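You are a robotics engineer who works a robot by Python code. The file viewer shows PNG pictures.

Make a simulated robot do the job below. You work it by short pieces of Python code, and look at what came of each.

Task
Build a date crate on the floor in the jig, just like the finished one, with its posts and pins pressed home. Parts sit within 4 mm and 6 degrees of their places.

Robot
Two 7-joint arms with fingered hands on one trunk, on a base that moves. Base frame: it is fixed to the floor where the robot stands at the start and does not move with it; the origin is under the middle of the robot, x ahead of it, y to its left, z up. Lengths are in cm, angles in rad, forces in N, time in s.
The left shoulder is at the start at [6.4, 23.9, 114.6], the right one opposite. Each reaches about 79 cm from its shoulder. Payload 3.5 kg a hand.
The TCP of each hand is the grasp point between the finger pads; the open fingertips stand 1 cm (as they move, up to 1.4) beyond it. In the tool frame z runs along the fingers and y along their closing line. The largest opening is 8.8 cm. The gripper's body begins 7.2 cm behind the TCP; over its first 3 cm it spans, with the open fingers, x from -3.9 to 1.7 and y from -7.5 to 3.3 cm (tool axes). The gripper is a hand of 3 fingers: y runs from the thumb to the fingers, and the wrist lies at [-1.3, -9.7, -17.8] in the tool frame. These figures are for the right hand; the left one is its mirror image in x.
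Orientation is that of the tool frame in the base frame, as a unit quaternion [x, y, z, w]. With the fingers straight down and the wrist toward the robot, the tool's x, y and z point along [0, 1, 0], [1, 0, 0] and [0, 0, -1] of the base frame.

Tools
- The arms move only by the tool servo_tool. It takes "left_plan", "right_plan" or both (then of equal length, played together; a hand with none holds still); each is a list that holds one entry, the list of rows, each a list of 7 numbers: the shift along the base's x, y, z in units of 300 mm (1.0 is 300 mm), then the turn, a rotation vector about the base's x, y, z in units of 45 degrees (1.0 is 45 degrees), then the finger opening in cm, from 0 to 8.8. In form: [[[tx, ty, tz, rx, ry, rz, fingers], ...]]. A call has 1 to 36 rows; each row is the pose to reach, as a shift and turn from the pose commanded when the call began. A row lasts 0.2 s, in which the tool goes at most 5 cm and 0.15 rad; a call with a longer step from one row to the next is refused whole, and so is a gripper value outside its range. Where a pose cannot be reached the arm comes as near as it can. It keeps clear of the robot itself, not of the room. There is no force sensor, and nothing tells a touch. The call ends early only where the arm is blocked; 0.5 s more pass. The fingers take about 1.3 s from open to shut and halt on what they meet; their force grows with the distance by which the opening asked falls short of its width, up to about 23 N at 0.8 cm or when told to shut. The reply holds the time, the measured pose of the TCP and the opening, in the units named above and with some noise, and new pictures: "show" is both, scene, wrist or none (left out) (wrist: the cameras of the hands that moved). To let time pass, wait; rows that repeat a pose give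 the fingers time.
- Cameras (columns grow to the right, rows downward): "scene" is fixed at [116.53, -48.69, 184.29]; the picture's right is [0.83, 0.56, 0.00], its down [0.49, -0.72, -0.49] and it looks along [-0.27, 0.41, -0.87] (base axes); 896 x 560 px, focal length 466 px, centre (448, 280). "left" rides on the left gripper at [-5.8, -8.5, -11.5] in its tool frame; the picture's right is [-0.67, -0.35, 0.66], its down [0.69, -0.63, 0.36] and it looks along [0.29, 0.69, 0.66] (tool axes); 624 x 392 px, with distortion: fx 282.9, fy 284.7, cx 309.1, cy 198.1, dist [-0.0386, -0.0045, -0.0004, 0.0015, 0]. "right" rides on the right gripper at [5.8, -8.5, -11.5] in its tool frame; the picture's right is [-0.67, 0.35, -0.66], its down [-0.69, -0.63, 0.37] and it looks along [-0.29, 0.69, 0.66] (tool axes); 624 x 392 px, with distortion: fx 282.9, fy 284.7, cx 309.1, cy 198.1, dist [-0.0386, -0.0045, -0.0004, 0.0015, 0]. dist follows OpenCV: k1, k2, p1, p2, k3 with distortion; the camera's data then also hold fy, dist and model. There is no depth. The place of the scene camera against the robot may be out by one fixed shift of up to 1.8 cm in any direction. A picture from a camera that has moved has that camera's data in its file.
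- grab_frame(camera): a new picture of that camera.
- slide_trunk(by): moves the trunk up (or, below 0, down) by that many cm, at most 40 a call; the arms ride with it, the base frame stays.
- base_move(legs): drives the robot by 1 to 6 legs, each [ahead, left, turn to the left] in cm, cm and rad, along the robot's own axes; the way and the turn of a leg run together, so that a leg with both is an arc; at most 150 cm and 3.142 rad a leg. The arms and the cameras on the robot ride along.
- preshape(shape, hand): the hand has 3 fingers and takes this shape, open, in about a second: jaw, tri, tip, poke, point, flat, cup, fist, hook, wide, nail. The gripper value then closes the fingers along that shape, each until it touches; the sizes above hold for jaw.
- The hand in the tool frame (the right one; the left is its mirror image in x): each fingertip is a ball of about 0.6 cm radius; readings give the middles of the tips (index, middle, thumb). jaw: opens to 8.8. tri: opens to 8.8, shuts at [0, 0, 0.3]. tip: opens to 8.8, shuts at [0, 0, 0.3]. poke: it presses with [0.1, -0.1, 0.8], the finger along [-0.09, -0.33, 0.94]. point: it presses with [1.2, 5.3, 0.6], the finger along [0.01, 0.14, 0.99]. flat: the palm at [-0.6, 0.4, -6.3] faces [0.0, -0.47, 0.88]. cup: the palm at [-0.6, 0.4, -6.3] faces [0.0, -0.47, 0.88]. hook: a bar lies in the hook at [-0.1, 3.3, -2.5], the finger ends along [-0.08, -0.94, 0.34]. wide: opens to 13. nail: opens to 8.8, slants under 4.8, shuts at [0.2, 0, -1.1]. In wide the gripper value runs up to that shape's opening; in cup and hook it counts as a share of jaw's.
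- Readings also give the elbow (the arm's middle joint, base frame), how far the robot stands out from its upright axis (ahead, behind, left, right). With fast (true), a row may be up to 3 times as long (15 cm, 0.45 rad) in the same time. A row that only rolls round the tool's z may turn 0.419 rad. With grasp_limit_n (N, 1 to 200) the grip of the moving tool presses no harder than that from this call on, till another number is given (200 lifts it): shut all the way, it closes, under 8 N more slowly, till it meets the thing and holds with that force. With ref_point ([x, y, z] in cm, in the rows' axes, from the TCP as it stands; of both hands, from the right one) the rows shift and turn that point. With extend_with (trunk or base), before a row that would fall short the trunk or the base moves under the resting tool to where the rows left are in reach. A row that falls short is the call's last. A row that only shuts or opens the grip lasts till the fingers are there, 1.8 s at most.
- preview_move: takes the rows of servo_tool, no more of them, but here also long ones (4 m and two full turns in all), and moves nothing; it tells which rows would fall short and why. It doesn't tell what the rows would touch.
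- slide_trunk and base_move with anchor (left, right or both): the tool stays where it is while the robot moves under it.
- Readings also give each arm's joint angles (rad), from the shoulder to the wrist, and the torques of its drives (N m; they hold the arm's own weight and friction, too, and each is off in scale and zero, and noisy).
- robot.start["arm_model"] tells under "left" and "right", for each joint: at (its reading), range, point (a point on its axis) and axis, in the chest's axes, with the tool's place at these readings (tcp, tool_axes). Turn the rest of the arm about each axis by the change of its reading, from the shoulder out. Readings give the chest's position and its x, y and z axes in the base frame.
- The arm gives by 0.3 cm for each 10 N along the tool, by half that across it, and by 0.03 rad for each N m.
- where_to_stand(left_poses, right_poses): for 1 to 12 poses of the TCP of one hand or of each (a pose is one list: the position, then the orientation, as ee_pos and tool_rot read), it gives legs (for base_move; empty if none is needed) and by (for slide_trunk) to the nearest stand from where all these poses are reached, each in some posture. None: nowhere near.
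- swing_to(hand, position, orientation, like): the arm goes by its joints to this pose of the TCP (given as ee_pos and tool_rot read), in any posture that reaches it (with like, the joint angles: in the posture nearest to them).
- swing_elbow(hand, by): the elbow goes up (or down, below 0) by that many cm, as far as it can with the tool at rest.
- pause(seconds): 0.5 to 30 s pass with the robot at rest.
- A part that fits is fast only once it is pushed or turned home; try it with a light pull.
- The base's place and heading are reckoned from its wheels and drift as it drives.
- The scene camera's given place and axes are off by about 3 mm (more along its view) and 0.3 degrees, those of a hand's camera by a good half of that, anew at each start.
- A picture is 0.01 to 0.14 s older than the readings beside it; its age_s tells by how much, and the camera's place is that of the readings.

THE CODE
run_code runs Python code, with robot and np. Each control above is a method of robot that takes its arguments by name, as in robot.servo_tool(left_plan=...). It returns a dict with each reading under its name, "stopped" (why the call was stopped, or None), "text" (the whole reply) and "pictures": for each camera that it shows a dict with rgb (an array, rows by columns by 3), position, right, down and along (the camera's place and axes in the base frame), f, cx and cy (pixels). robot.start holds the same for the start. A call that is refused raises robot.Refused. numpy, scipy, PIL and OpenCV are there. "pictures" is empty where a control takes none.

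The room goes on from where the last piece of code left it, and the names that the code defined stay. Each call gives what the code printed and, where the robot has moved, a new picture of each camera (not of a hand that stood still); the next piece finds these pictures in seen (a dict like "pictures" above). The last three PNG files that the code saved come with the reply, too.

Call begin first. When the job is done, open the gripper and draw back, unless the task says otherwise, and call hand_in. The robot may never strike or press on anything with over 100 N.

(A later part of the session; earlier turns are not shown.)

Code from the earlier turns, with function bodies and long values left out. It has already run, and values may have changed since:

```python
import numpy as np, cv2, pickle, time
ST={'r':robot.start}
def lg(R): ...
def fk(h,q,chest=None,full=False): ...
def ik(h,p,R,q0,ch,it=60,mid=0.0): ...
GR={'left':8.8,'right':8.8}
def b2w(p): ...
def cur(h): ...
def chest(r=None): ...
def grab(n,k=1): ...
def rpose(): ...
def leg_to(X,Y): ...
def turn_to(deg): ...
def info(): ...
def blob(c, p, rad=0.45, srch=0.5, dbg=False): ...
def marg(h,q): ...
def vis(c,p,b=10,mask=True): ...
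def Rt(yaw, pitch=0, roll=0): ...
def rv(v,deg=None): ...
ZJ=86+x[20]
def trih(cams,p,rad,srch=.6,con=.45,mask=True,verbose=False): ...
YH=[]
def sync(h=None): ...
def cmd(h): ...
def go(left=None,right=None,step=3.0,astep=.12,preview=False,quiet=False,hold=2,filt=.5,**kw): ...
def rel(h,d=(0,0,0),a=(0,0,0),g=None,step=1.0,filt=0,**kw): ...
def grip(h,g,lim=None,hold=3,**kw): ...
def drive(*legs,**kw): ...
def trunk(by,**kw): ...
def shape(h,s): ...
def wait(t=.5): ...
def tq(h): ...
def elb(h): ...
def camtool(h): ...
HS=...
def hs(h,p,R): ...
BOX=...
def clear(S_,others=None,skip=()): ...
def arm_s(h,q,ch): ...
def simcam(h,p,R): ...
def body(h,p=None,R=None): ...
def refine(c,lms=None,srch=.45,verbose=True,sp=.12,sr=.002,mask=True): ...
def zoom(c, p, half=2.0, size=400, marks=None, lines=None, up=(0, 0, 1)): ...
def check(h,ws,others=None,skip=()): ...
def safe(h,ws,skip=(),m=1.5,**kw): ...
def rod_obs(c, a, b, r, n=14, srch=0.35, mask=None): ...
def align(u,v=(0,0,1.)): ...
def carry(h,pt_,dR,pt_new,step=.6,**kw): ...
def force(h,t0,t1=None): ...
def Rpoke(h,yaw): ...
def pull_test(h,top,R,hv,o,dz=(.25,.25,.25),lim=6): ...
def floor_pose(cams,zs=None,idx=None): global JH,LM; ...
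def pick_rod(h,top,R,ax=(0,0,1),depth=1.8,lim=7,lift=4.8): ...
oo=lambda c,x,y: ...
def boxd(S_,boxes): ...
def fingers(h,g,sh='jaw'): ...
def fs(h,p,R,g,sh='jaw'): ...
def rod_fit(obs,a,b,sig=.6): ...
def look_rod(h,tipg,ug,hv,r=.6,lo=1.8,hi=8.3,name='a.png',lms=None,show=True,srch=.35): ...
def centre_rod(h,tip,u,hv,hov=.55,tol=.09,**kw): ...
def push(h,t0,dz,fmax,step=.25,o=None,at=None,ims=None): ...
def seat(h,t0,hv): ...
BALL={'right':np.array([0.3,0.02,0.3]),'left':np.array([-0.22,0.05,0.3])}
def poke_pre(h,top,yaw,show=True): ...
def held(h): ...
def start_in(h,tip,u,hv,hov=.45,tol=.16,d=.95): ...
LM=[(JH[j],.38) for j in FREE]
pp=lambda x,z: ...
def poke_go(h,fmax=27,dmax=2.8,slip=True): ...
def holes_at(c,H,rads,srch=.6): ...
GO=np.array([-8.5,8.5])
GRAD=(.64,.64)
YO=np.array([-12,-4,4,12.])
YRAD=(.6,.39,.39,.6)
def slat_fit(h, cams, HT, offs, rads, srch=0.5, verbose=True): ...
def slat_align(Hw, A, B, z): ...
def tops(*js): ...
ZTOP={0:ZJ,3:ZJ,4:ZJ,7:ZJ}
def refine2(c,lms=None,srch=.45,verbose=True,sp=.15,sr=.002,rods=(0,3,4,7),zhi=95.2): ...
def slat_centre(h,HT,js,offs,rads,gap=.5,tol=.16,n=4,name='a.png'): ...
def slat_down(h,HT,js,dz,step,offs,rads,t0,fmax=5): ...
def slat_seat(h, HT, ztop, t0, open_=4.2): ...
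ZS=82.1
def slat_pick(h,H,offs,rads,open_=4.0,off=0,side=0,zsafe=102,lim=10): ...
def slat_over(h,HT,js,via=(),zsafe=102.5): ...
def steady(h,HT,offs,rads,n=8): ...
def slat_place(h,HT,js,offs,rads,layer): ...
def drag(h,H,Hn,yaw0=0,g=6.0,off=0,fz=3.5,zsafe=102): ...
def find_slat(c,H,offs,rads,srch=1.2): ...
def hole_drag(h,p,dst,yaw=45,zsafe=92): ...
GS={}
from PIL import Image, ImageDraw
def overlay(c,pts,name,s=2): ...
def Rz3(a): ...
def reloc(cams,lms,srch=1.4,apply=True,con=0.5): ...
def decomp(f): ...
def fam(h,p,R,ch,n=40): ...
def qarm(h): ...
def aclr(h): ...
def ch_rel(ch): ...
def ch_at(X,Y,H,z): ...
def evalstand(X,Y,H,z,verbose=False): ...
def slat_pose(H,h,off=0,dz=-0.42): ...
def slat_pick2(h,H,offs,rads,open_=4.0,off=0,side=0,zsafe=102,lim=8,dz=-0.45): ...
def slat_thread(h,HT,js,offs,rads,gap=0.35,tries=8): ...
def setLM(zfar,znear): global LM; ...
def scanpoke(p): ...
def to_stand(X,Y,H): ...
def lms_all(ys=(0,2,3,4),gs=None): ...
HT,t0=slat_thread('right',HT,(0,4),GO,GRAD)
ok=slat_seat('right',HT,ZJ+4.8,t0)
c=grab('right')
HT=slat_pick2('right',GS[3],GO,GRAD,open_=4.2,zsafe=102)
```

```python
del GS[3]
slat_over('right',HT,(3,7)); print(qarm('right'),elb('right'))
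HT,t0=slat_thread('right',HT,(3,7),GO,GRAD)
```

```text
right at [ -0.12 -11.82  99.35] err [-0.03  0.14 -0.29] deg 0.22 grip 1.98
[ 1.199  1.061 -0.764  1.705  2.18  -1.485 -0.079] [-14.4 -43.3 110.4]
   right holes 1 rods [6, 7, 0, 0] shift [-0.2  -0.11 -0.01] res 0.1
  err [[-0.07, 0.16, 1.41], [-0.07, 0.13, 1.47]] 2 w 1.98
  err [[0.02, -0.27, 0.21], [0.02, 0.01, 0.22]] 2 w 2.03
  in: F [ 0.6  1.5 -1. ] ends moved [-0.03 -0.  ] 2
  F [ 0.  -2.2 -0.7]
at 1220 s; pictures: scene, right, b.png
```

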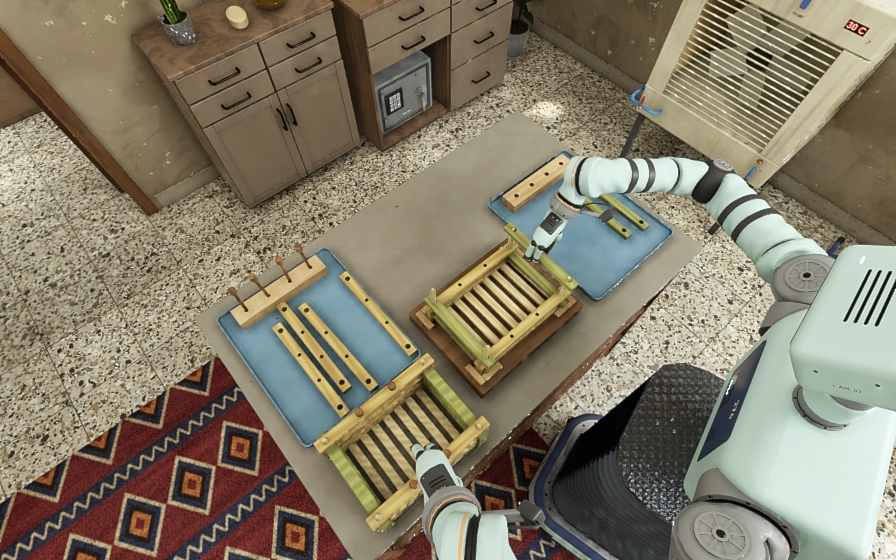

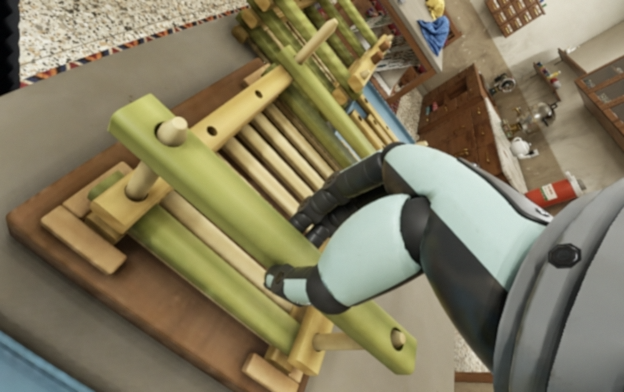

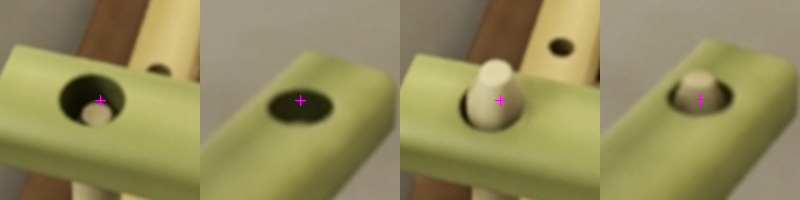

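```python
ok=slat_seat('right',HT,ZJ+4.8,t0); print(ok); assert ok
wait()
for j in (3,7): ZTOP[j]=ZJ+4.8
go(right=[([-4,-30,112],Rt(50))],left=[([-10,20,113.6],Rt(-13))],quiet=True); wait()
cl=grab('left',3); cr=grab('right',3)
for p_,r_ in LM: print(p_, trih([cl,cr],p_,r_))
x=reloc([cl,cr],lms_all(ys=(0,)),srch=0.5,apply=False)
```

```text
left 3.88 F [ 0.8  1.2 -1.5]   left 2.22 F [ 0.   0.4 -0.8]   left 0.75 F [-0.7 -0.9 -0.3]   left 0.70 F [-0.  -1.4 -0.7]   left 0.38 F [ 1.3  1.  -0.8]   left 0.14 F [-0.1  0.1  0.8]   left 0.01 F [ 0.2 -0.1  0.2]   left 0.13 F [ 1.   1.  -3.2]
right grip 4.08 [[0.51, 2.68, 0.3], [-1.03, 2.78, 0.37], [0.03, -2.76, 0.37]]
True
[-8.474  4.04  88.845] [-8.47   3.905 88.906]
[-8.507 -3.96  88.845] [-8.468 -4.085 88.925]
[ 8.526  3.97  88.845] [ 8.572  4.014 88.889]
[ 8.493 -4.03  88.845] [ 8.584 -3.99  88.914]
left [-8.5  4.  88.8] [-0.1  0.6]
left [-8.5 -4.  88.8] [0.1 0.7]
left [ 8.5  4.  88.8] [ 1.1 -0.2]
left [ 8.5 -4.  88.8] [ 1.3 -0. ]
left [ 7.  21.5 82.1] [-0.1  0.5]
left [15.  21.5 82.1] [0.  0.5]
left [23.  21.6 82.1] [0.1 0.6]
right [-8.5  4.  88.8] [0.6 0.3]
right [-8.5 -4.  88.8] [0.4 0.2]
right [ 8.5  4.  88.8] [0.5 0.6]
right [ 8.5 -4.  88.8] [0.2 0.6]
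fit [ 0.053 -0.08 ] 0.08132944373776765 n 11
at 1234 s; pictures: scene, right, left
```

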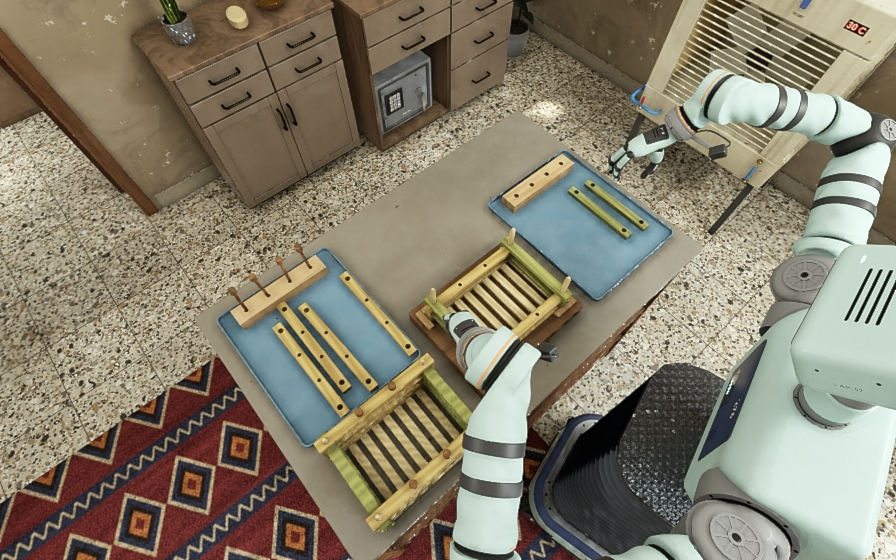

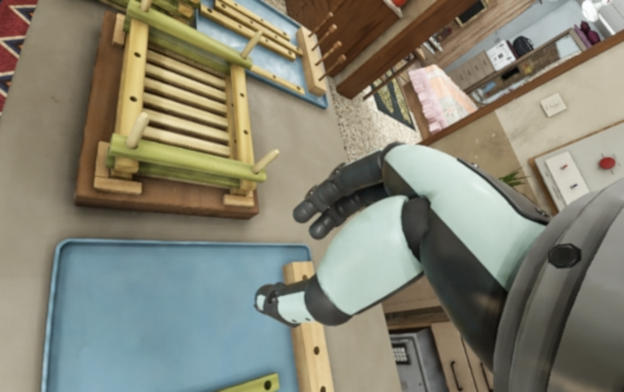

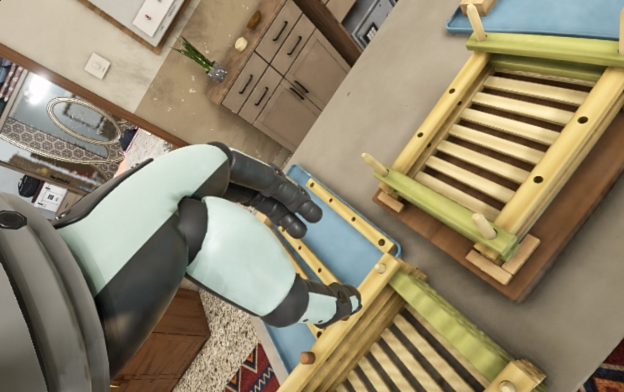

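```python
def to_yellow():
    x,y,h=rpose()
    drive(leg_to(-59.5,y)); drive(leg_to(-59.5,26.7)); drive(turn_to(-33)); drive(leg_to(-54.4,26.7))
go(right=[([-5,-36,116],Rt(48))],quiet=True)
to_yellow()
trunk(-2.8); info()
cl=grab('left',3)
x=reloc([cl],lms_all(ys=(0,)),srch=1.6)
cl=grab('left',3)
x=reloc([cl],lms_all(ys=(0,)),srch=0.5); info()
```

```text
robot at X -59.3 Y -8.0 heading 14.3
robot at X -59.9 Y 27.4 heading 14.4
robot at X -59.8 Y 27.5 heading -33.0
robot at X -54.6 Y 26.7 heading -32.9
robot at X -54.7 Y 26.7 heading -33.0
chest [-53.678  24.918 111.75 ] trunk [-19.0, 26.4] out [54.6, 25.3, 51.9, 58.4]
left [ -4.184  14.064 111.05 ] y [ 0.498 -0.867  0.009] z [ 0.012 -0.004 -1.   ] elbow [ -6.493  51.396 119.41 ] q [1.637, 1.36, -0.915, 2.007, 2.011, -1.55, 1.082] grip 4.11 jaw
right [-42.31  -27.997 113.6  ] y [1.    0.019 0.   ] z [ 0.  0. -1.] elbow [-76.502 -18.376 126.52 ] q [1.033, 2.173, -0.593, 1.923, 2.714, -1.285, 0.002] grip 4.1 jaw
left [-8.5  4.  88.8] [-0.2 -0.1]
left [-8.5 -4.  88.8] [ 0.3 -0.2]
left [ 8.5  4.  88.8] [ 0.2 -0.8]
left [ 8.5 -4.  88.8] [ 0.3 -0.8]
left [ 7.  21.5 82.1] [-0.6  0.4]
left [15.  21.5 82.1] [-0.3  0.5]
left [23.  21.6 82.1] [-0.2  0.4]
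left [30.9 21.7 82.1] [-0.1  0.5]
left [ -4.9 -42.7  82.1] [-0.2 -0.3]
left [ 12.1 -42.9  82.1] [-0.2 -0.3]
left [ 10.8 -48.4  82.1] [-0.2 -0.4]
fit [0.494 0.784] 0.7945597520468133 n 11
left [-8.5  4.  88.8] [-0.2 -0. ]
left [-8.5 -4.  88.8] [ 0.3 -0.1]
left [ 8.5  4.  88.8] [ 0.2 -0.8]
left [ 8.5 -4.  88.8] [ 0.3 -0.8]
left [ 7.  21.5 82.1] [-0.6  0.5]
left [15.  21.5 82.1] [-0.3  0.5]
left [23.  21.6 82.1] [-0.2  0.4]
left [30.9 21.7 82.1] [-0.1  0.5]
left [ -4.9 -42.7  82.1] [-0.2 -0.3]
left [ 12.1 -42.9  82.1] [-0.2 -0.3]
left [ -6.2 -48.3  82.1] [-0.2 -0.5]
left [ 10.8 -48.4  82.1] [-0.2 -0.4]
fit [0.001 0.004] -0.001099752170955118 n 12
robot at X -54.8 Y 26.7 heading -33.8
chest [-53.834  24.878 111.75 ] trunk [-19.0, 26.4] out [54.6, 25.3, 51.9, 58.4]
left [ -4.495  13.339 111.05 ] y [ 0.486 -0.874  0.009] z [ 0.012 -0.004 -1.   ] elbow [ -6.287  50.7   119.41 ] q [1.637, 1.36, -0.915, 2.007, 2.011, -1.55, 1.082] grip 4.11 jaw
right [-43.2   -28.189 113.6  ] y [1.    0.005 0.   ] z [ 0.  0. -1.] elbow [-77.255 -18.096 126.52 ] q [1.033, 2.173, -0.593, 1.923, 2.714, -1.285, 0.002] grip 4.1 jaw
at 1246 s; pictures: scene, right, left
```

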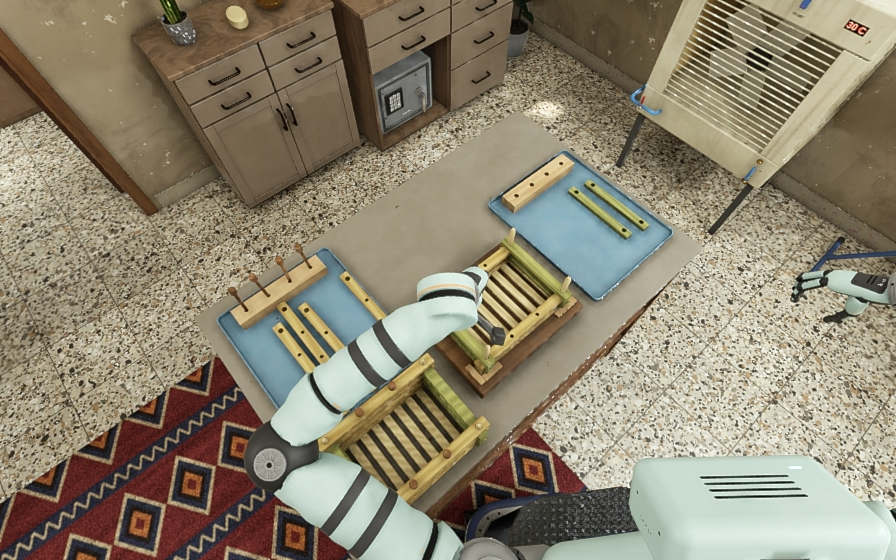

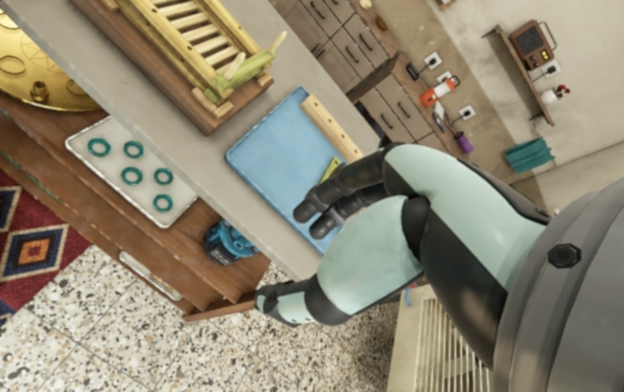

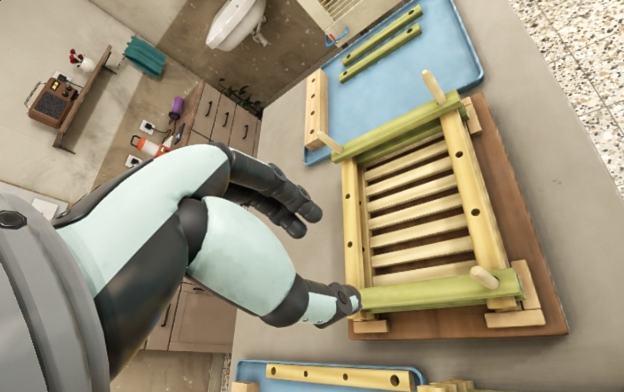

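```python
BOX['chest']=[-100,-40,-10,60,0,160]
YH=[np.array(h_) for h_ in YH]
HT=slat_pick2('left',YH[2]+[0.1,0.3,0],YO,YRAD,open_=3.6,off=0,side=0.35,zsafe=102)
print(HT,qarm('left'))
```

```text
elbow [ -7.9  55.5 105.8] clear at pick 3.9 q4 1.09
  seen [0, 1, 3] [[-0.09, -0.11], [-0.07, -0.09], [-0.06, -0.07]]
left at [18.07 33.63 81.59] err [-0.1   0.11 -0.05] deg 0.24 grip 3.65
  F [ 0.1 -0.4 -1.1] elbow [ -8.2  54.9 103.6]
left grip 2.9 [[-0.46, 2.03, 0.33], [0.92, 2.09, 0.31], [0.03, -2.02, 0.23]]
left grip 2.0 [[-0.51, 1.41, 0.4], [1.0, 1.52, 0.27], [-0.04, -1.75, 0.19]]
  slat obs [('l', 0), ('l', 1), ('l', 3)] res 0.2 ends [-11.84  -0.15  -1.92] [11.98 -0.2   1.03]
[[-11.843  -0.148  -1.923]
 [ -3.903  -0.164  -0.939]
 [  4.036  -0.18    0.045]
 [ 11.975  -0.195   1.029]] [ 0.859  1.297 -0.717  1.107  2.34  -1.194 -0.908]
at 1259 s; pictures: scene, left
```

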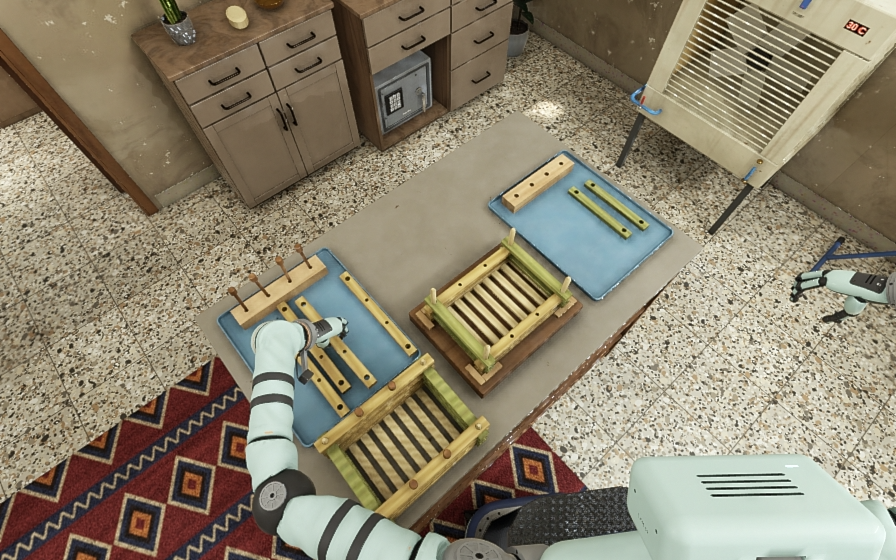

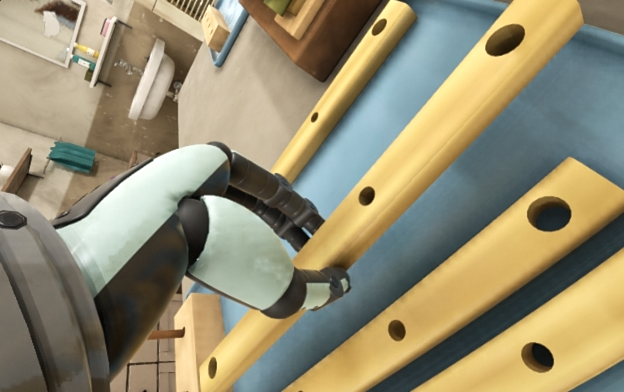

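```python
def yellow_over(HT,js):
    pc,Rc=cmd('left')
    go(left=[(np.r_[pc[:2],102.5],Rc)],step=2,quiet=True,hold=0)
    go(left=[([15,14,102.5] if js[0]==7 else [8,18,102.5],Rt(-45,0,8))],step=2,astep=0.07,quiet=True,hold=0)
    slat_over('left',HT,js); print(qarm('left'),elb('left'))
    wait(); HT,m=slat_fit('left',[grab('left',2)],HT,YO,YRAD,srch=0.9)
    return HT
HT=yellow_over(HT,(7,4))
HT,t0=slat_thread('left',HT,(7,4),YO,YRAD); print(elb('left'))
```

```text
left at [ 8.47  0.19 99.55] err [-0.22  0.24 -0.07] deg 0.20 grip 1.76
[ 1.798  0.602 -1.349  1.056  1.663 -1.92   1.988] [ -7.1  28.  115.7]
  slat obs [('l', 0), ('l', 1), ('l', 3)] res 1.1 ends [-11.77  -0.81  -1.92] [12.    0.07  1.3 ]
   left holes 2 rods [0, 0, 8, 8] shift [ 0.23 -0.16 -0.06] res 0.2
  err [[-0.51, -0.02, 1.53], [0.27, -0.04, 1.22]] 3 w 1.76
  err [[0.22, -0.05, -0.06], [-0.16, -0.05, -0.19]] 3 w 1.88
  in: F [ 0.3 -0.2  0.6] ends moved [-0.35 -0.15] 3
  F [-0.2  0.1  0.1]
[ -7.1  27.2 113.7]
at 1274 s; pictures: scene, left, b.png
```

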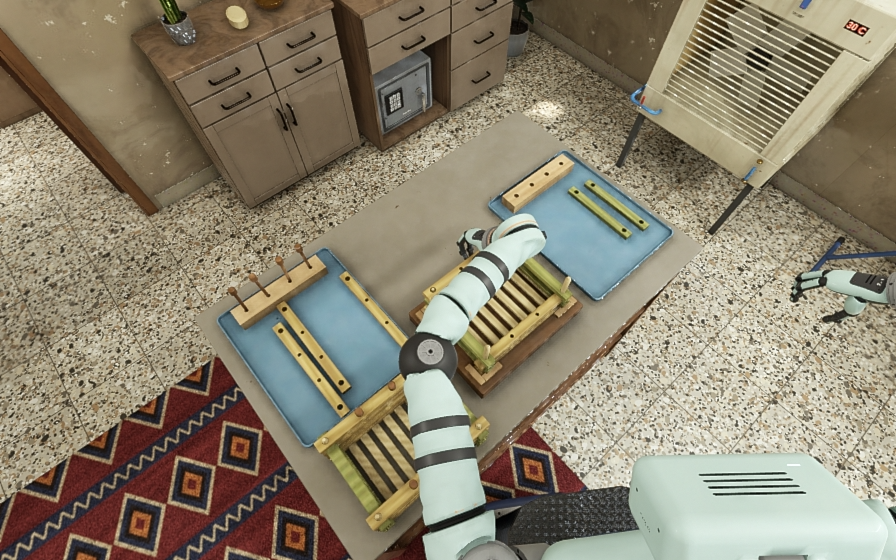

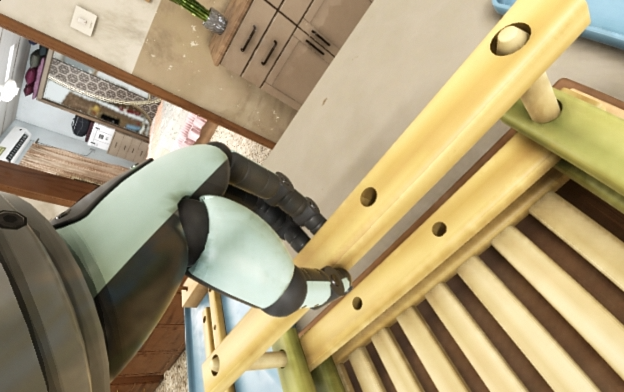

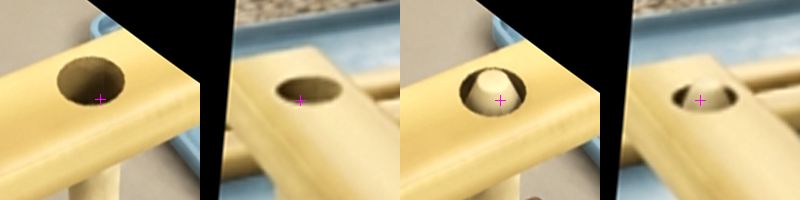

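```python
ok=slat_seat('left',HT,ZJ+6.4,t0); print(ok); assert ok
wait()
for j in (7,4): ZTOP[j]=ZJ+6.4
setLM(ZJ+6.4,ZJ+3.2)
c=grab('left',2); H0=refine2(c); Image.fromarray(c['rgb']).save('a.png')
for p_,r_ in LM:
    b=blob(H0,p_,r_,0.5) if vis(H0,p_) else None
    print(p_, None if b is None else (b['p']-p_).round(2))
go(left=[([15,20,103],Rt(-50,0,8)),([19,40,102],Rt(-90,0,8)),([19,40,91],Rt(-90,0,8))],step=3,quiet=True); wait()
c=grab('left',2); print(elb('left'))
for k in (3,4): 
    H=find_slat(c,YH[k],YO,YRAD,srch=0.9)
    if H is not None: YH[k]=H
```

```text
left 2.39 F [ 0.9  0.1 -0.6]   left 1.00 F [ 0.4 -0.   1.1]   left 0.58 F [ 2.1 -0.4 -1.2]   left 0.30 F [-1.8  0.5  1. ]   left 0.12 F [-2.7  1.   1.3]   left -0.11 F [-3.1  0.5  1.3]
left grip 4.16 [[-0.55, 2.67, 0.24], [1.02, 2.67, 0.3], [0.02, -2.83, 0.36]]
True
   left holes 2 rods [0, 0, 6, 8] shift [ 0.3  -0.09 -0.11] res 0.2
[-8.474  4.04  88.845] None
[-8.507 -3.96  88.845] None
[ 8.526  3.97  92.045] [ 0.02 -0.02  0.  ]
[ 8.493 -4.03  92.045] [0.   0.01 0.  ]
[ -8.8  57.9 109.7]
  slat [0, 1, 3] [ 9.82 38.28] [33.82 38.24] len err -0.12
  slat [0, 1, 2, 3] [ 5.53 41.57] [29.52 41.91] len err -0.10
at 1289 s; pictures: scene, left, a.png
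```

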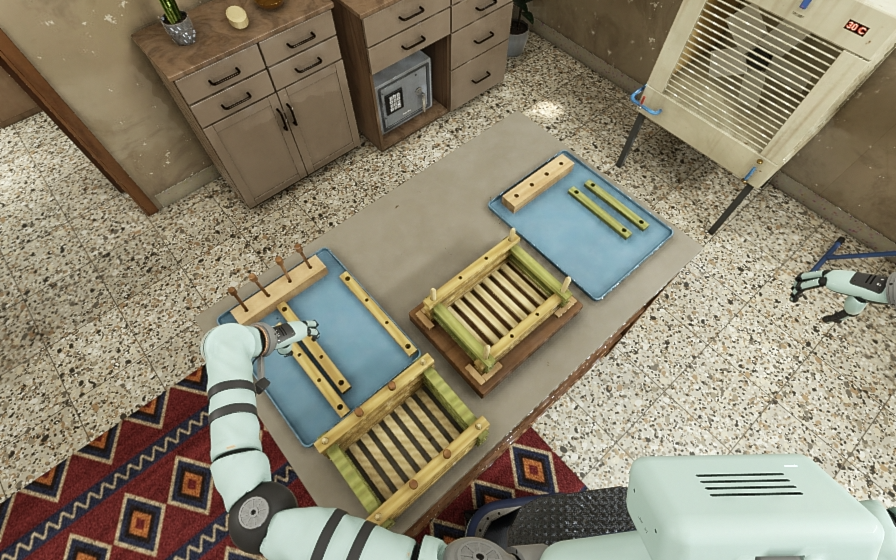

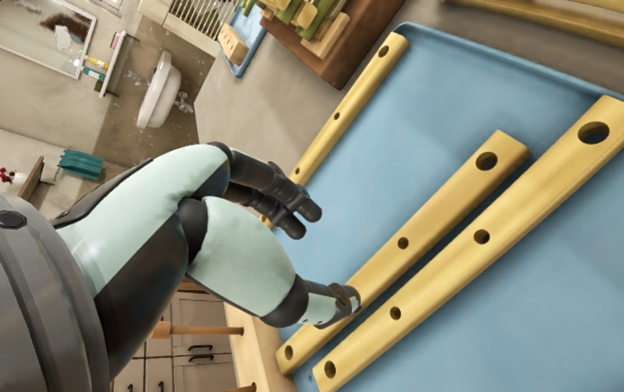

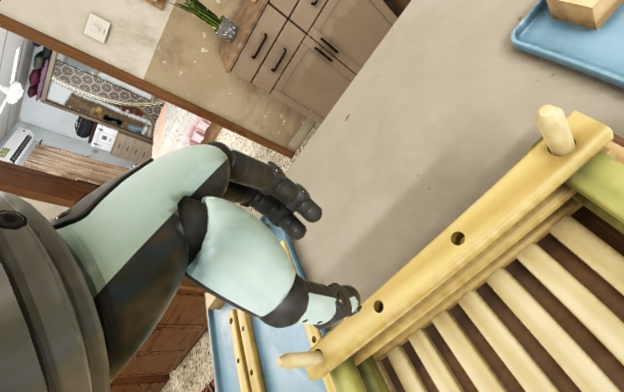

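```python
H=YH[3].copy()
p,R=slat_pose(H,'left',-0.3,-0.45); p=p+R@[0,0.48,0]
go(left=[(p+[0,0,4],R,3.2)],step=1.5,quiet=True); wait(); sync('left')
c=grab('left',2)
H3=find_slat(c,YH[3],YO,YRAD,srch=0.6); H4=find_slat(c,YH[4],YO,YRAD,srch=0.6)
H=H3
p,R=slat_pose(H,'left',-0.3,-0.45); p=p+R@[0,0.48,0]
go(left=[(p+[0,0,1.7],R)],step=1); t0=tq('left'); print(elb('left'),aclr('left'))
print(ST['r']['left_grip_width'], [k for k in ST['r'] if 'tip' in k])
for k in range(6):
    go(left=[(p+[0,0,1.7*(1-(k+1)/6)],R)],step=0.3,filt=0,quiet=True); F=force('left',t0); print(cur('left')[0],F)
    if F[2]<-6: break
```

```text
slat [0, 1, 2, 3] [ 9.58 38.23] [33.58 38.22] len err -0.23
  slat [1, 2] [ 5.53 41.41] [29.52 41.76] len err -0.06
left at [21.06 37.78 83.26] err [-0.12  0.03 -0.08] deg 0.33 grip 3.27
[ -6.7  52.9 104.9] 5.817199749835451
3.27 ['left_fingertips', 'right_fingertips']
[21.102 37.779 82.98 ] [-0.1 -0.1 -0. ]
[21.174 37.867 82.59 ] [ 0.4  0.1 -0.9]
[21.258 37.948 82.48 ] [ 0.6 -0.1 -1.1]
[21.215 37.959 82.11 ] [ 0.2  0.3 -0.5]
[21.413 37.768 81.71 ] [ 0.1  0.4 -0.3]
[21.198 37.986 81.58 ] [ 0.7 -0.7 -1.7]
at 1297 s; pictures: scene, left
```

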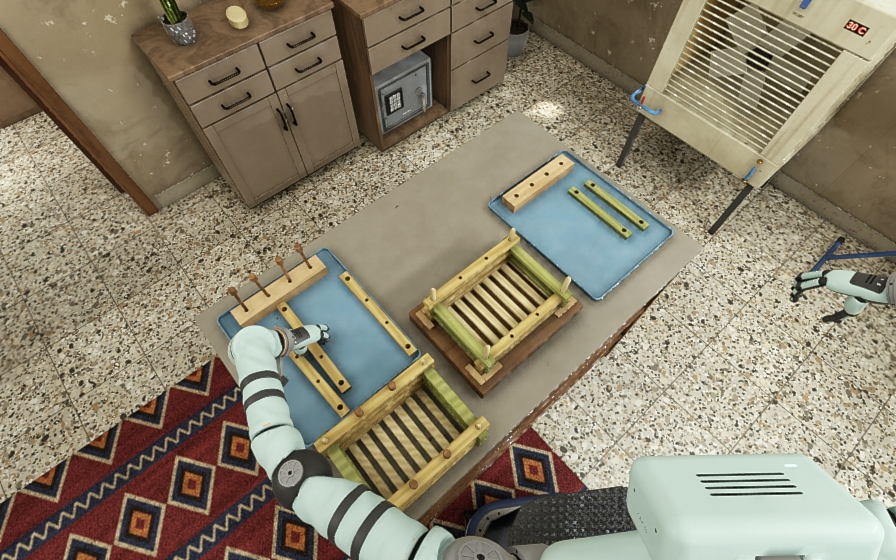

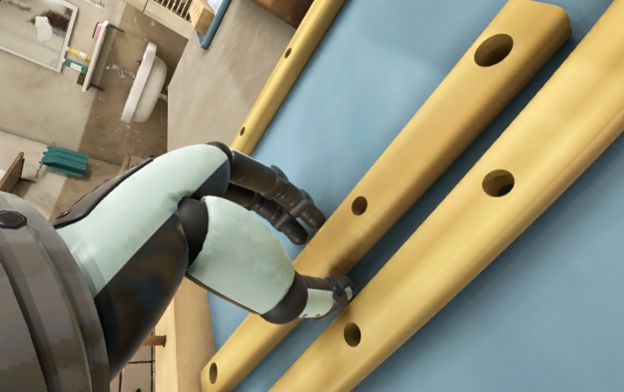

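```python
h='left'
grip(h,0,lim=8,hold=6); w=ST['r'][h+'_grip_width']; assert 1.8<w<2.7,w
pt,Rr=cur(h); HT=(H-pt)@Rr
HT[:,1]-=np.interp(0,np.sort(HT[:,0]),HT[np.argsort(HT[:,0]),1])
rel(h,(0,0,3),step=0.7,quiet=True); wait()
HT,n=slat_fit(h,[grab(h,2)],HT,YO,YRAD,srch=0.8); print(ST['r'][h+'_grip_width'])
```

```text
left grip 1.98 [[-0.51, 1.53, 0.29], [0.86, 1.57, 0.3], [-0.03, -1.67, 0.32]]
  slat obs [('l', 0), ('l', 1), ('l', 3)] res 0.1 ends [-11.18  -0.19  -2.29] [12.49  0.03  1.7 ]
1.95
at 1301 s; pictures: scene, left
```

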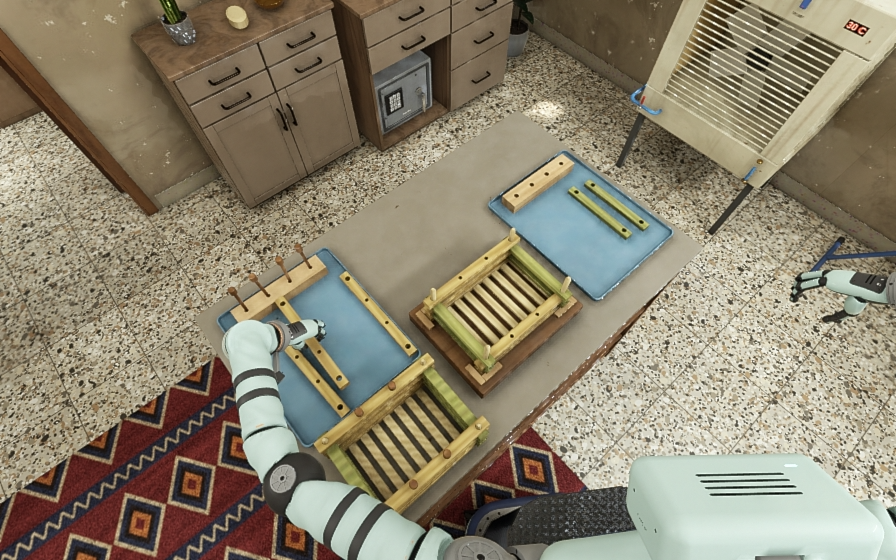

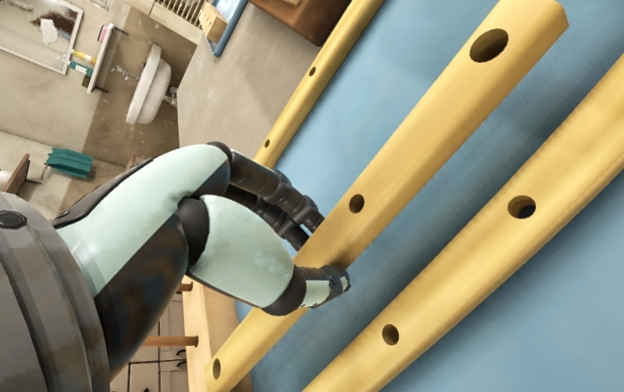

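```python
HT=yellow_over(HT,(3,0))
HT,t0=slat_thread('left',HT,(3,0),YO,YRAD); print(elb('left'))
```

```text
left at [-8.71 -0.31 99.5 ] err [-0.3   0.25 -0.17] deg 0.49 grip 2.08
[ 2.04   0.576 -1.583  1.55   2.107 -2.117  2.615] [ -9.6  26.1 121.8]
  slat obs [('l', 0), ('l', 1), ('l', 3)] res 1.4 ends [-11.27  -0.28  -2.39] [12.37  0.14  1.7 ]
   left holes 3 rods [8, 8, 0, 8] shift [0.02 0.03 0.07] res 0.1
  err [[-0.46, 0.17, 1.76], [0.26, 0.16, 1.5]] 3 w 2.05
  err [[0.38, -0.13, -0.03], [-0.42, -0.14, -0.09]] 3 w 1.96
  err [[0.21, -0.09, -0.3], [-0.24, -0.1, 0.39]] 3 w 1.91
  err [[0.05, -0.05, -0.1], [0.02, -0.05, 0.19]] 3 w 1.91
  in: F [-0.4  0.6  0.7] ends moved [-0.05  0.03] 3
  F [ 0.6  0.3 -0.2]
[ -8.8  25.9 119.5]
at 1318 s; pictures: scene, left, b.png
```

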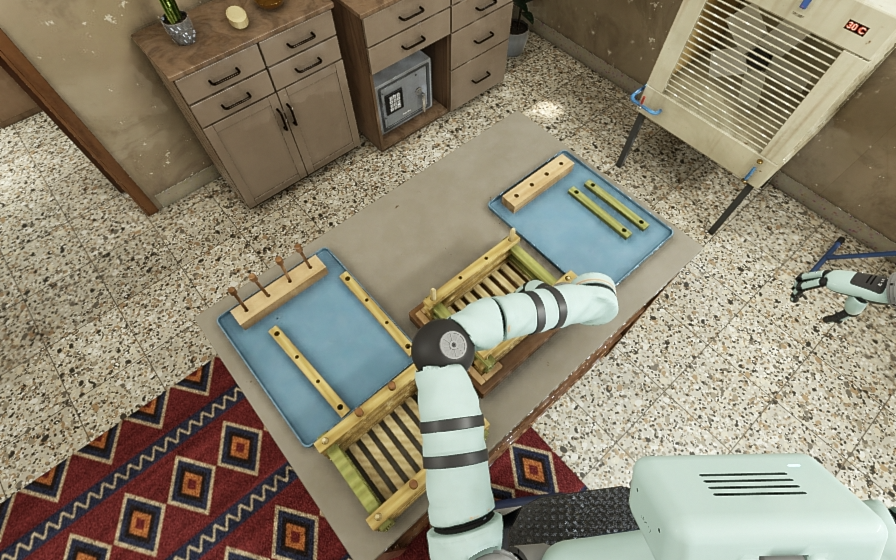

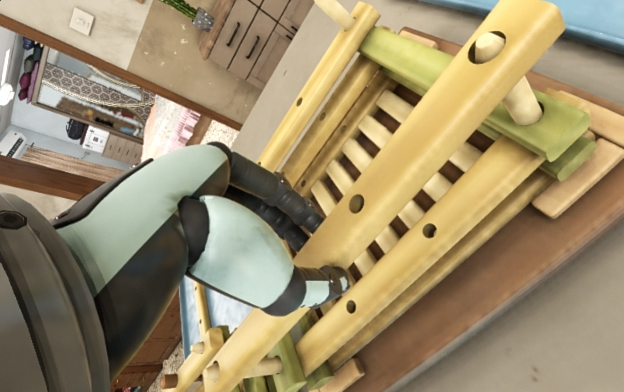

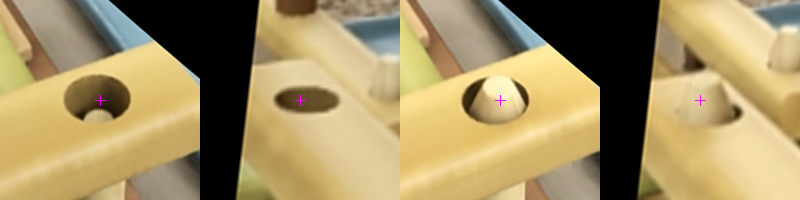

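```python
ok=slat_seat('left',HT,ZJ+6.4,t0); print(ok); assert ok
wait()
for j in (3,0): ZTOP[j]=ZJ+6.4
setLM(ZJ+6.4,ZJ+6.4)
c=grab('left',2); H0=refine2(c)
for p_,r_ in LM:
    b=blob(H0,p_,r_,0.5) if vis(H0,p_) else None
    print(p_, None if b is None else (b['p']-p_).round(2))
BOX['crate']=[-10,10,-13.6,13.6,0,96.6]
for z in (111.7,114,116):
    ch=ch_at(*rpose(),z)
    for hole,yaws in ((YH[0][3],(-20,-10,0,10)),(YH[0][2],(-55,-45,-30))):
        for yaw in yaws:
            Rk=Rpoke('left',yaw); pp=np.r_[hole[:2],ZS+0.2]-Rk@BALL['left']
            q0=np.array([1.3,1.0,-1.0,0.9,2.0,-1.6,-0.8+np.radians(yaw+90)])
            q,e=ik('left',pp,Rk,q0,ch,60,mid=0)
            print(z,hole[:2].round(0),yaw,'e %.2f m%.2f q4 %.2f h%.1f a%.1f'%(e,marg('left',q),q[3],clear(hs('left',pp,Rk),None,('table','chest')),clear(arm_s('left',q,ch),None,('chest',))),fk('left',q,ch,True)[2][3].round(0))
```

```text
left 2.39 F [-1.   0.2  1.4]   left 0.94 F [ 1.  -1.4 -0.6]   left 0.48 F [ 0.6 -0.2 -0.3]   left 0.30 F [-0.4  0.8  1.3]   left 0.19 F [0.  0.3 0.1]   left 0.09 F [-2.   0.4 -1.1]   left -0.11 F [-1.9  0.7 -4.3]
left grip 4.07 [[-0.46, 2.67, 0.27], [0.89, 2.7, 0.31], [0.01, -2.8, 0.17]]
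True
   left holes 3 rods [7, 8, 0, 8] shift [ 0.27 -0.06 -0.07] res 0.5
[-8.474  4.04  92.045] [ 0.02 -0.    0.  ]
[-8.507 -3.96  92.045] [0.02 0.05 0.  ]
[ 8.526  3.97  92.045] None
[ 8.493 -4.03  92.045] [-0.04 -0.03  0.  ]
111.7 [31. 22.] -20 e 0.03 m0.76 q4 0.80 h1.6 a2.0 [ -6.  43. 103.]
111.7 [31. 22.] -10 e 0.00 m0.83 q4 0.86 h1.4 a1.9 [ -6.  43. 103.]
111.7 [31. 22.] 0 e 0.01 m0.83 q4 0.87 h1.4 a2.0 [ -6.  41. 104.]
111.7 [31. 22.] 10 e 0.01 m0.78 q4 0.82 h1.4 a2.2 [ -6.  39. 104.]
111.7 [23. 22.] -55 e 0.00 m0.78 q4 0.96 h6.2 a0.3 [ -8.  49. 101.]
111.7 [23. 22.] -45 e 0.01 m1.10 q4 1.14 h5.0 a0.5 [ -9.  51. 102.]
111.7 [23. 22.] -30 e 0.00 m1.21 q4 1.31 h3.9 a0.7 [ -9.  51. 103.]
114 [31. 22.] -20 e 0.03 m0.54 q4 0.57 h1.6 a2.4 [ -7.  40. 104.]
114 [31. 22.] -10 e 0.01 m0.63 q4 0.67 h1.4 a2.2 [ -7.  40. 105.]
114 [31. 22.] 0 e 0.03 m0.64 q4 0.68 h1.4 a2.3 [ -7.  39. 105.]
114 [31. 22.] 10 e 0.00 m0.56 q4 0.59 h1.4 a2.4 [ -7.  36. 105.]
114 [23. 22.] -55 e 0.00 m0.74 q4 0.81 h6.2 a0.8 [ -9.  47. 102.]
114 [23. 22.] -45 e 0.04 m0.97 q4 1.01 h5.0 a0.7 [ -9.  49. 103.]
114 [23. 22.] -30 e 0.00 m1.16 q4 1.19 h3.9 a1.1 [ -9.  50. 104.]
116 [31. 22.] -20 e 0.50 m0.16 q4 0.19 h1.6 a2.9 [ -9.  35. 106.]
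116 [31. 22.] -10 e 0.03 m0.31 q4 0.35 h1.4 a2.7 [ -9.  36. 106.]
116 [31. 22.] 0 e 0.02 m0.32 q4 0.35 h1.4 a2.6 [ -9.  35. 106.]
116 [31. 22.] 10 e 0.45 m0.22 q4 0.25 h1.4 a2.6 [-10.  32. 106.]
116 [23. 22.] -55 e 0.02 m0.59 q4 0.62 h6.2 a1.4 [-10.  44. 103.]
116 [23. 22.] -45 e 0.00 m0.84 q4 0.87 h5.0 a1.1 [-10.  47. 103.]
116 [23. 22.] -30 e 0.00 m1.05 q4 1.08 h3.9 a1.1 [-10.  49. 104.]
at 1328 s; pictures: scene, left
```

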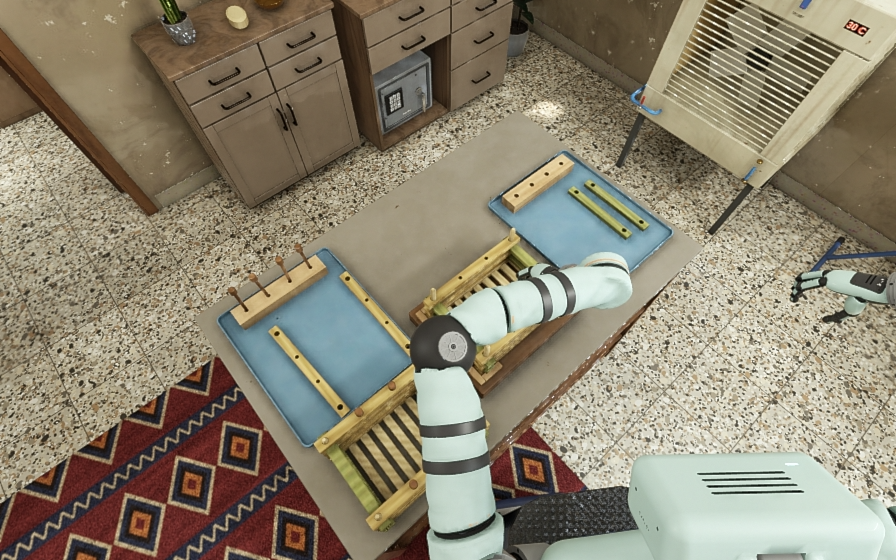

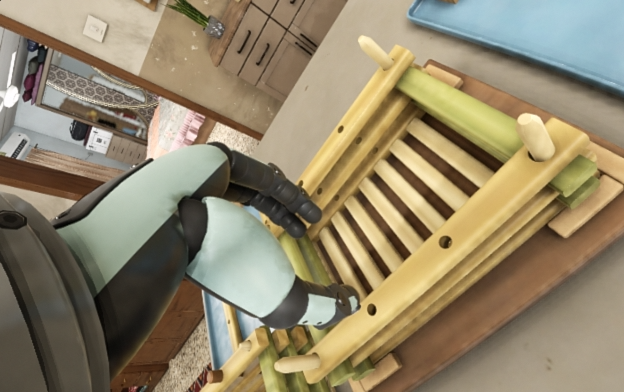

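```python
ch=chest()
def Rpk(h,yaw,t): 
    R=Rt(yaw); return rv(lg(Rpoke(h,yaw)@R.T)*t)@R
for t in (0,0.3,0.5):
    for yaw in (-20,-10,0):
      for hole in (YH[0][3],YH[0][3]+[-1.2,7,0]):
        Rk=Rpk('left',yaw,t); pp=np.r_[hole[:2],ZS+0.2]-Rk@BALL['left']
        q0=np.array([1.3,1.0,-1.0,0.9,2.0,-1.6,-0.8+np.radians(yaw+90)])
        q,e=ik('left',pp,Rk,q0,ch,60,mid=0)
        print(t,hole[:2].round(0),yaw,'e %.2f m%.2f q4 %.2f h%.1f a%.1f'%(e,marg('left',q),q[3],clear(hs('left',pp,Rk),None,('table','chest')),clear(arm_s('left',q,ch),None,('chest',))),fk('left',q,ch,True)[2][3].round(0))
print(HS)
```

```text
0 [31. 22.] -20 e 0.94 m0.05 q4 0.08 h0.8 a6.0 [ -6.  31. 106.]
0 [30. 29.] -20 e 0.01 m0.64 q4 0.68 h0.8 a5.5 [ -5.  43. 105.]
0 [31. 22.] -10 e 0.34 m0.16 q4 0.20 h0.9 a6.0 [ -6.  32. 106.]
0 [30. 29.] -10 e 0.01 m0.71 q4 0.74 h0.7 a5.8 [ -5.  43. 106.]
0 [31. 22.] 0 e 0.39 m0.20 q4 0.23 h0.5 a6.0 [ -6.  32. 106.]
0 [30. 29.] 0 e 0.01 m0.73 q4 0.76 h0.7 a6.1 [ -5.  43. 106.]
0.3 [31. 22.] -20 e 0.01 m0.50 q4 0.53 h1.4 a4.8 [ -5.  38. 105.]
0.3 [30. 29.] -20 e 0.02 m0.80 q4 0.84 h1.2 a4.9 [ -6.  46. 105.]
0.3 [31. 22.] -10 e 0.00 m0.57 q4 0.61 h1.0 a5.0 [ -5.  38. 105.]
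0.3 [30. 29.] -10 e 0.03 m0.87 q4 0.90 h1.1 a5.0 [ -6.  46. 106.]
0.3 [31. 22.] 0 e 0.00 m0.57 q4 0.61 h0.7 a5.3 [ -5.  37. 105.]
0.3 [30. 29.] 0 e 0.03 m0.89 q4 0.93 h1.1 a5.2 [ -5.  45. 106.]
0.5 [31. 22.] -20 e 0.00 m0.64 q4 0.67 h1.4 a4.2 [ -5.  40. 104.]
0.5 [30. 29.] -20 e 0.00 m0.88 q4 0.91 h1.4 a4.1 [ -6.  48. 105.]
0.5 [31. 22.] -10 e 0.00 m0.70 q4 0.74 h1.1 a4.5 [ -5.  40. 105.]
0.5 [30. 29.] -10 e 0.00 m0.94 q4 0.98 h1.4 a4.2 [ -6.  47. 105.]
0.5 [31. 22.] 0 e 0.01 m0.70 q4 0.74 h0.8 a4.5 [ -5.  39. 105.]
0.5 [30. 29.] 0 e 0.00 m0.97 q4 1.01 h1.4 a4.3 [ -6.  47. 106.]
[[  0.    0.    0.    2. ]
 [  0.    3.2  -3.5   2.3]
 [  0.   -2.8  -3.5   2.3]
 [ -1.   -1.5  -9.    5.2]
 [ -1.3  -6.  -13.5   4.5]
 [ -1.3  -9.7 -17.8   6. ]
 [  6.3  -9.5 -12.5   3.6]]
at 1328 s; pictures: none, as the robot has not moved
```

```python
h='left'
pc,Rc=cmd(h)
Rk=Rpk(h,-15,0.4); b=BALL[h]; P_=lambda p,z: np.r_[p[:2],z]-Rk@b
hole=YH[0][3].copy()
go(left=[(np.r_[pc[:2],106],Rc),(P_(np.array([28,22.]),106),Rk)],quiet=True)
shape(h,'poke'); GR[h]=0
ws=[(P_(hole,95),Rk,0),(P_(hole,ZS+3),Rk,0)]
print(go(left=ws+[(P_(hole,ZS),Rk)],preview=True,quiet=True))
go(left=ws,step=2); wait(); sync(h); print(elb(h),aclr(h),qarm(h))
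c=grab(h,2); bl=blob(c,np.r_[hole[:2],ZS],0.62,0.9); print(bl)
```

```text
left poke 0.0 [[-0.1, 0.34, 0.23], [0.67, -0.28, -3.45], [-0.74, 0.09, -3.21]]
every row is in reach
left fingertips at the last pose, as now bent (base frame): [[64.5, -18.6, 82.0], [65.0, -20.0, 85.7], [65.3, -18.4, 85.5]]
left at [30.78 22.21 85.37] err [-0.22  0.28  0.  ] deg 0.22 grip 0.0
[ -4.3  41.  105.5] 6.133646595099812 [ 1.311  0.906 -1.089  0.654  1.367 -0.785  0.723]
{'uv': array([360.885, 268.266]), 'p': array([30.703, 21.814, 82.1  ]), 'd': np.float32(1.3141698), 'con': np.float32(0.5963542), 'score': np.float32(126.02577)}
at 1337 s; pictures: scene, left
```

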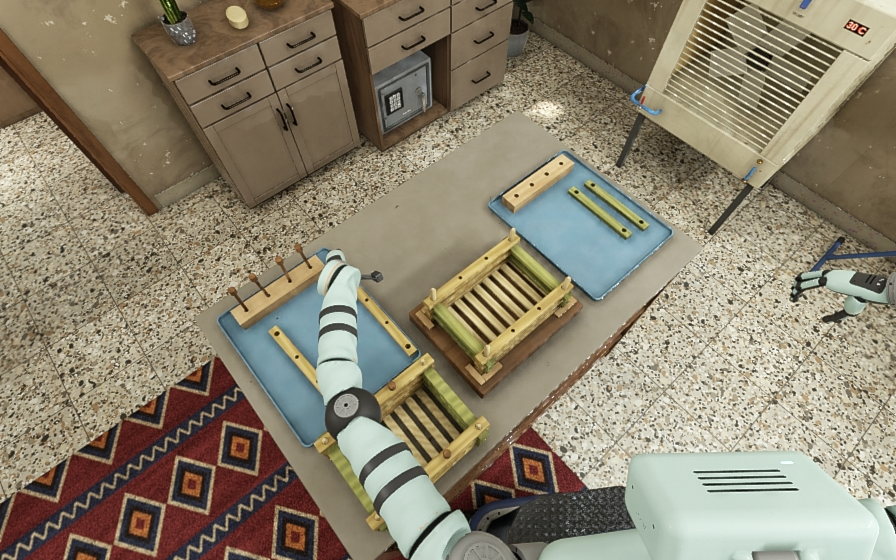

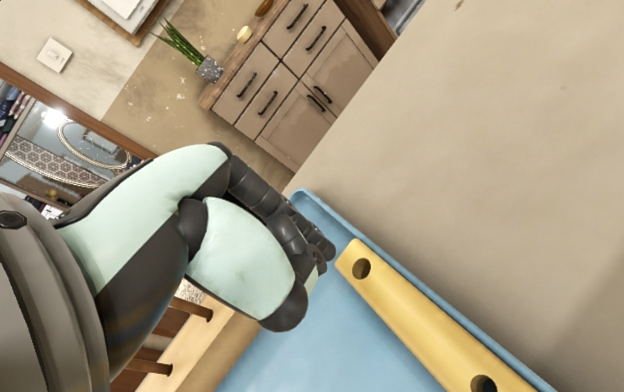

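```python
pt,Rr=cur(h); tips=np.array([b2w(x) for x in ST['r']['left_fingertips']]); print((tips-pt)@Rr, BALL[h])
q=bl['p']
go(left=[(P_(q,ZS+1.0),Rk)],step=0.8); t0=tq(h)
for k in range(6):
    rel(h,(0,0,-0.2),quiet=True); F=force(h,t0); print(F,(cur(h)[0]+Rk@b).round(2))
    if F[2]<-3: rel(h,(0,0,0.08),quiet=True); break
c=grab(h); Image.fromarray(c['rgb']).save('a.png')
z=(cmd(h)[0]+Rk@b)[2]
dst=q+[-0.6,7,0]
go(left=[(P_(dst,z),Rk)],step=0.5,filt=0); print(force(h,t0))
rel(h,(0,-0.15,0.1),quiet=True); rel(h,(0,0,5),step=1,filt=0.5,quiet=True); wait()
```

```text
[[16.727 54.202 92.888]
 [16.694 52.596 96.86 ]
 [17.23  53.813 96.584]] [-0.259 -0.038  0.273]
left at [30.88 22.06 83.37] err [ 0.11 -0.01  0.  ] deg 0.32 grip 0.0
[-1.  -0.6  1. ] [30.77 21.68 82.86]
[-0.8 -0.5  0.5] [30.86 21.77 82.73]
[-1.3  0.   0.9] [30.76 21.92 82.49]
[-1.6  0.   1.5] [30.85 21.72 82.22]
[-0.2 -0.6  0.4] [31.02 21.73 82.05]
[ 0.3 -0.2  0.4] [30.91 21.61 81.76]
left at [30.5  28.85 82.2 ] err [ 0.32 -0.22  0.03] deg 0.16 grip 0.0
[ 2.6  0.7 -1.6]
at 1350 s; pictures: scene, left, a.png
```

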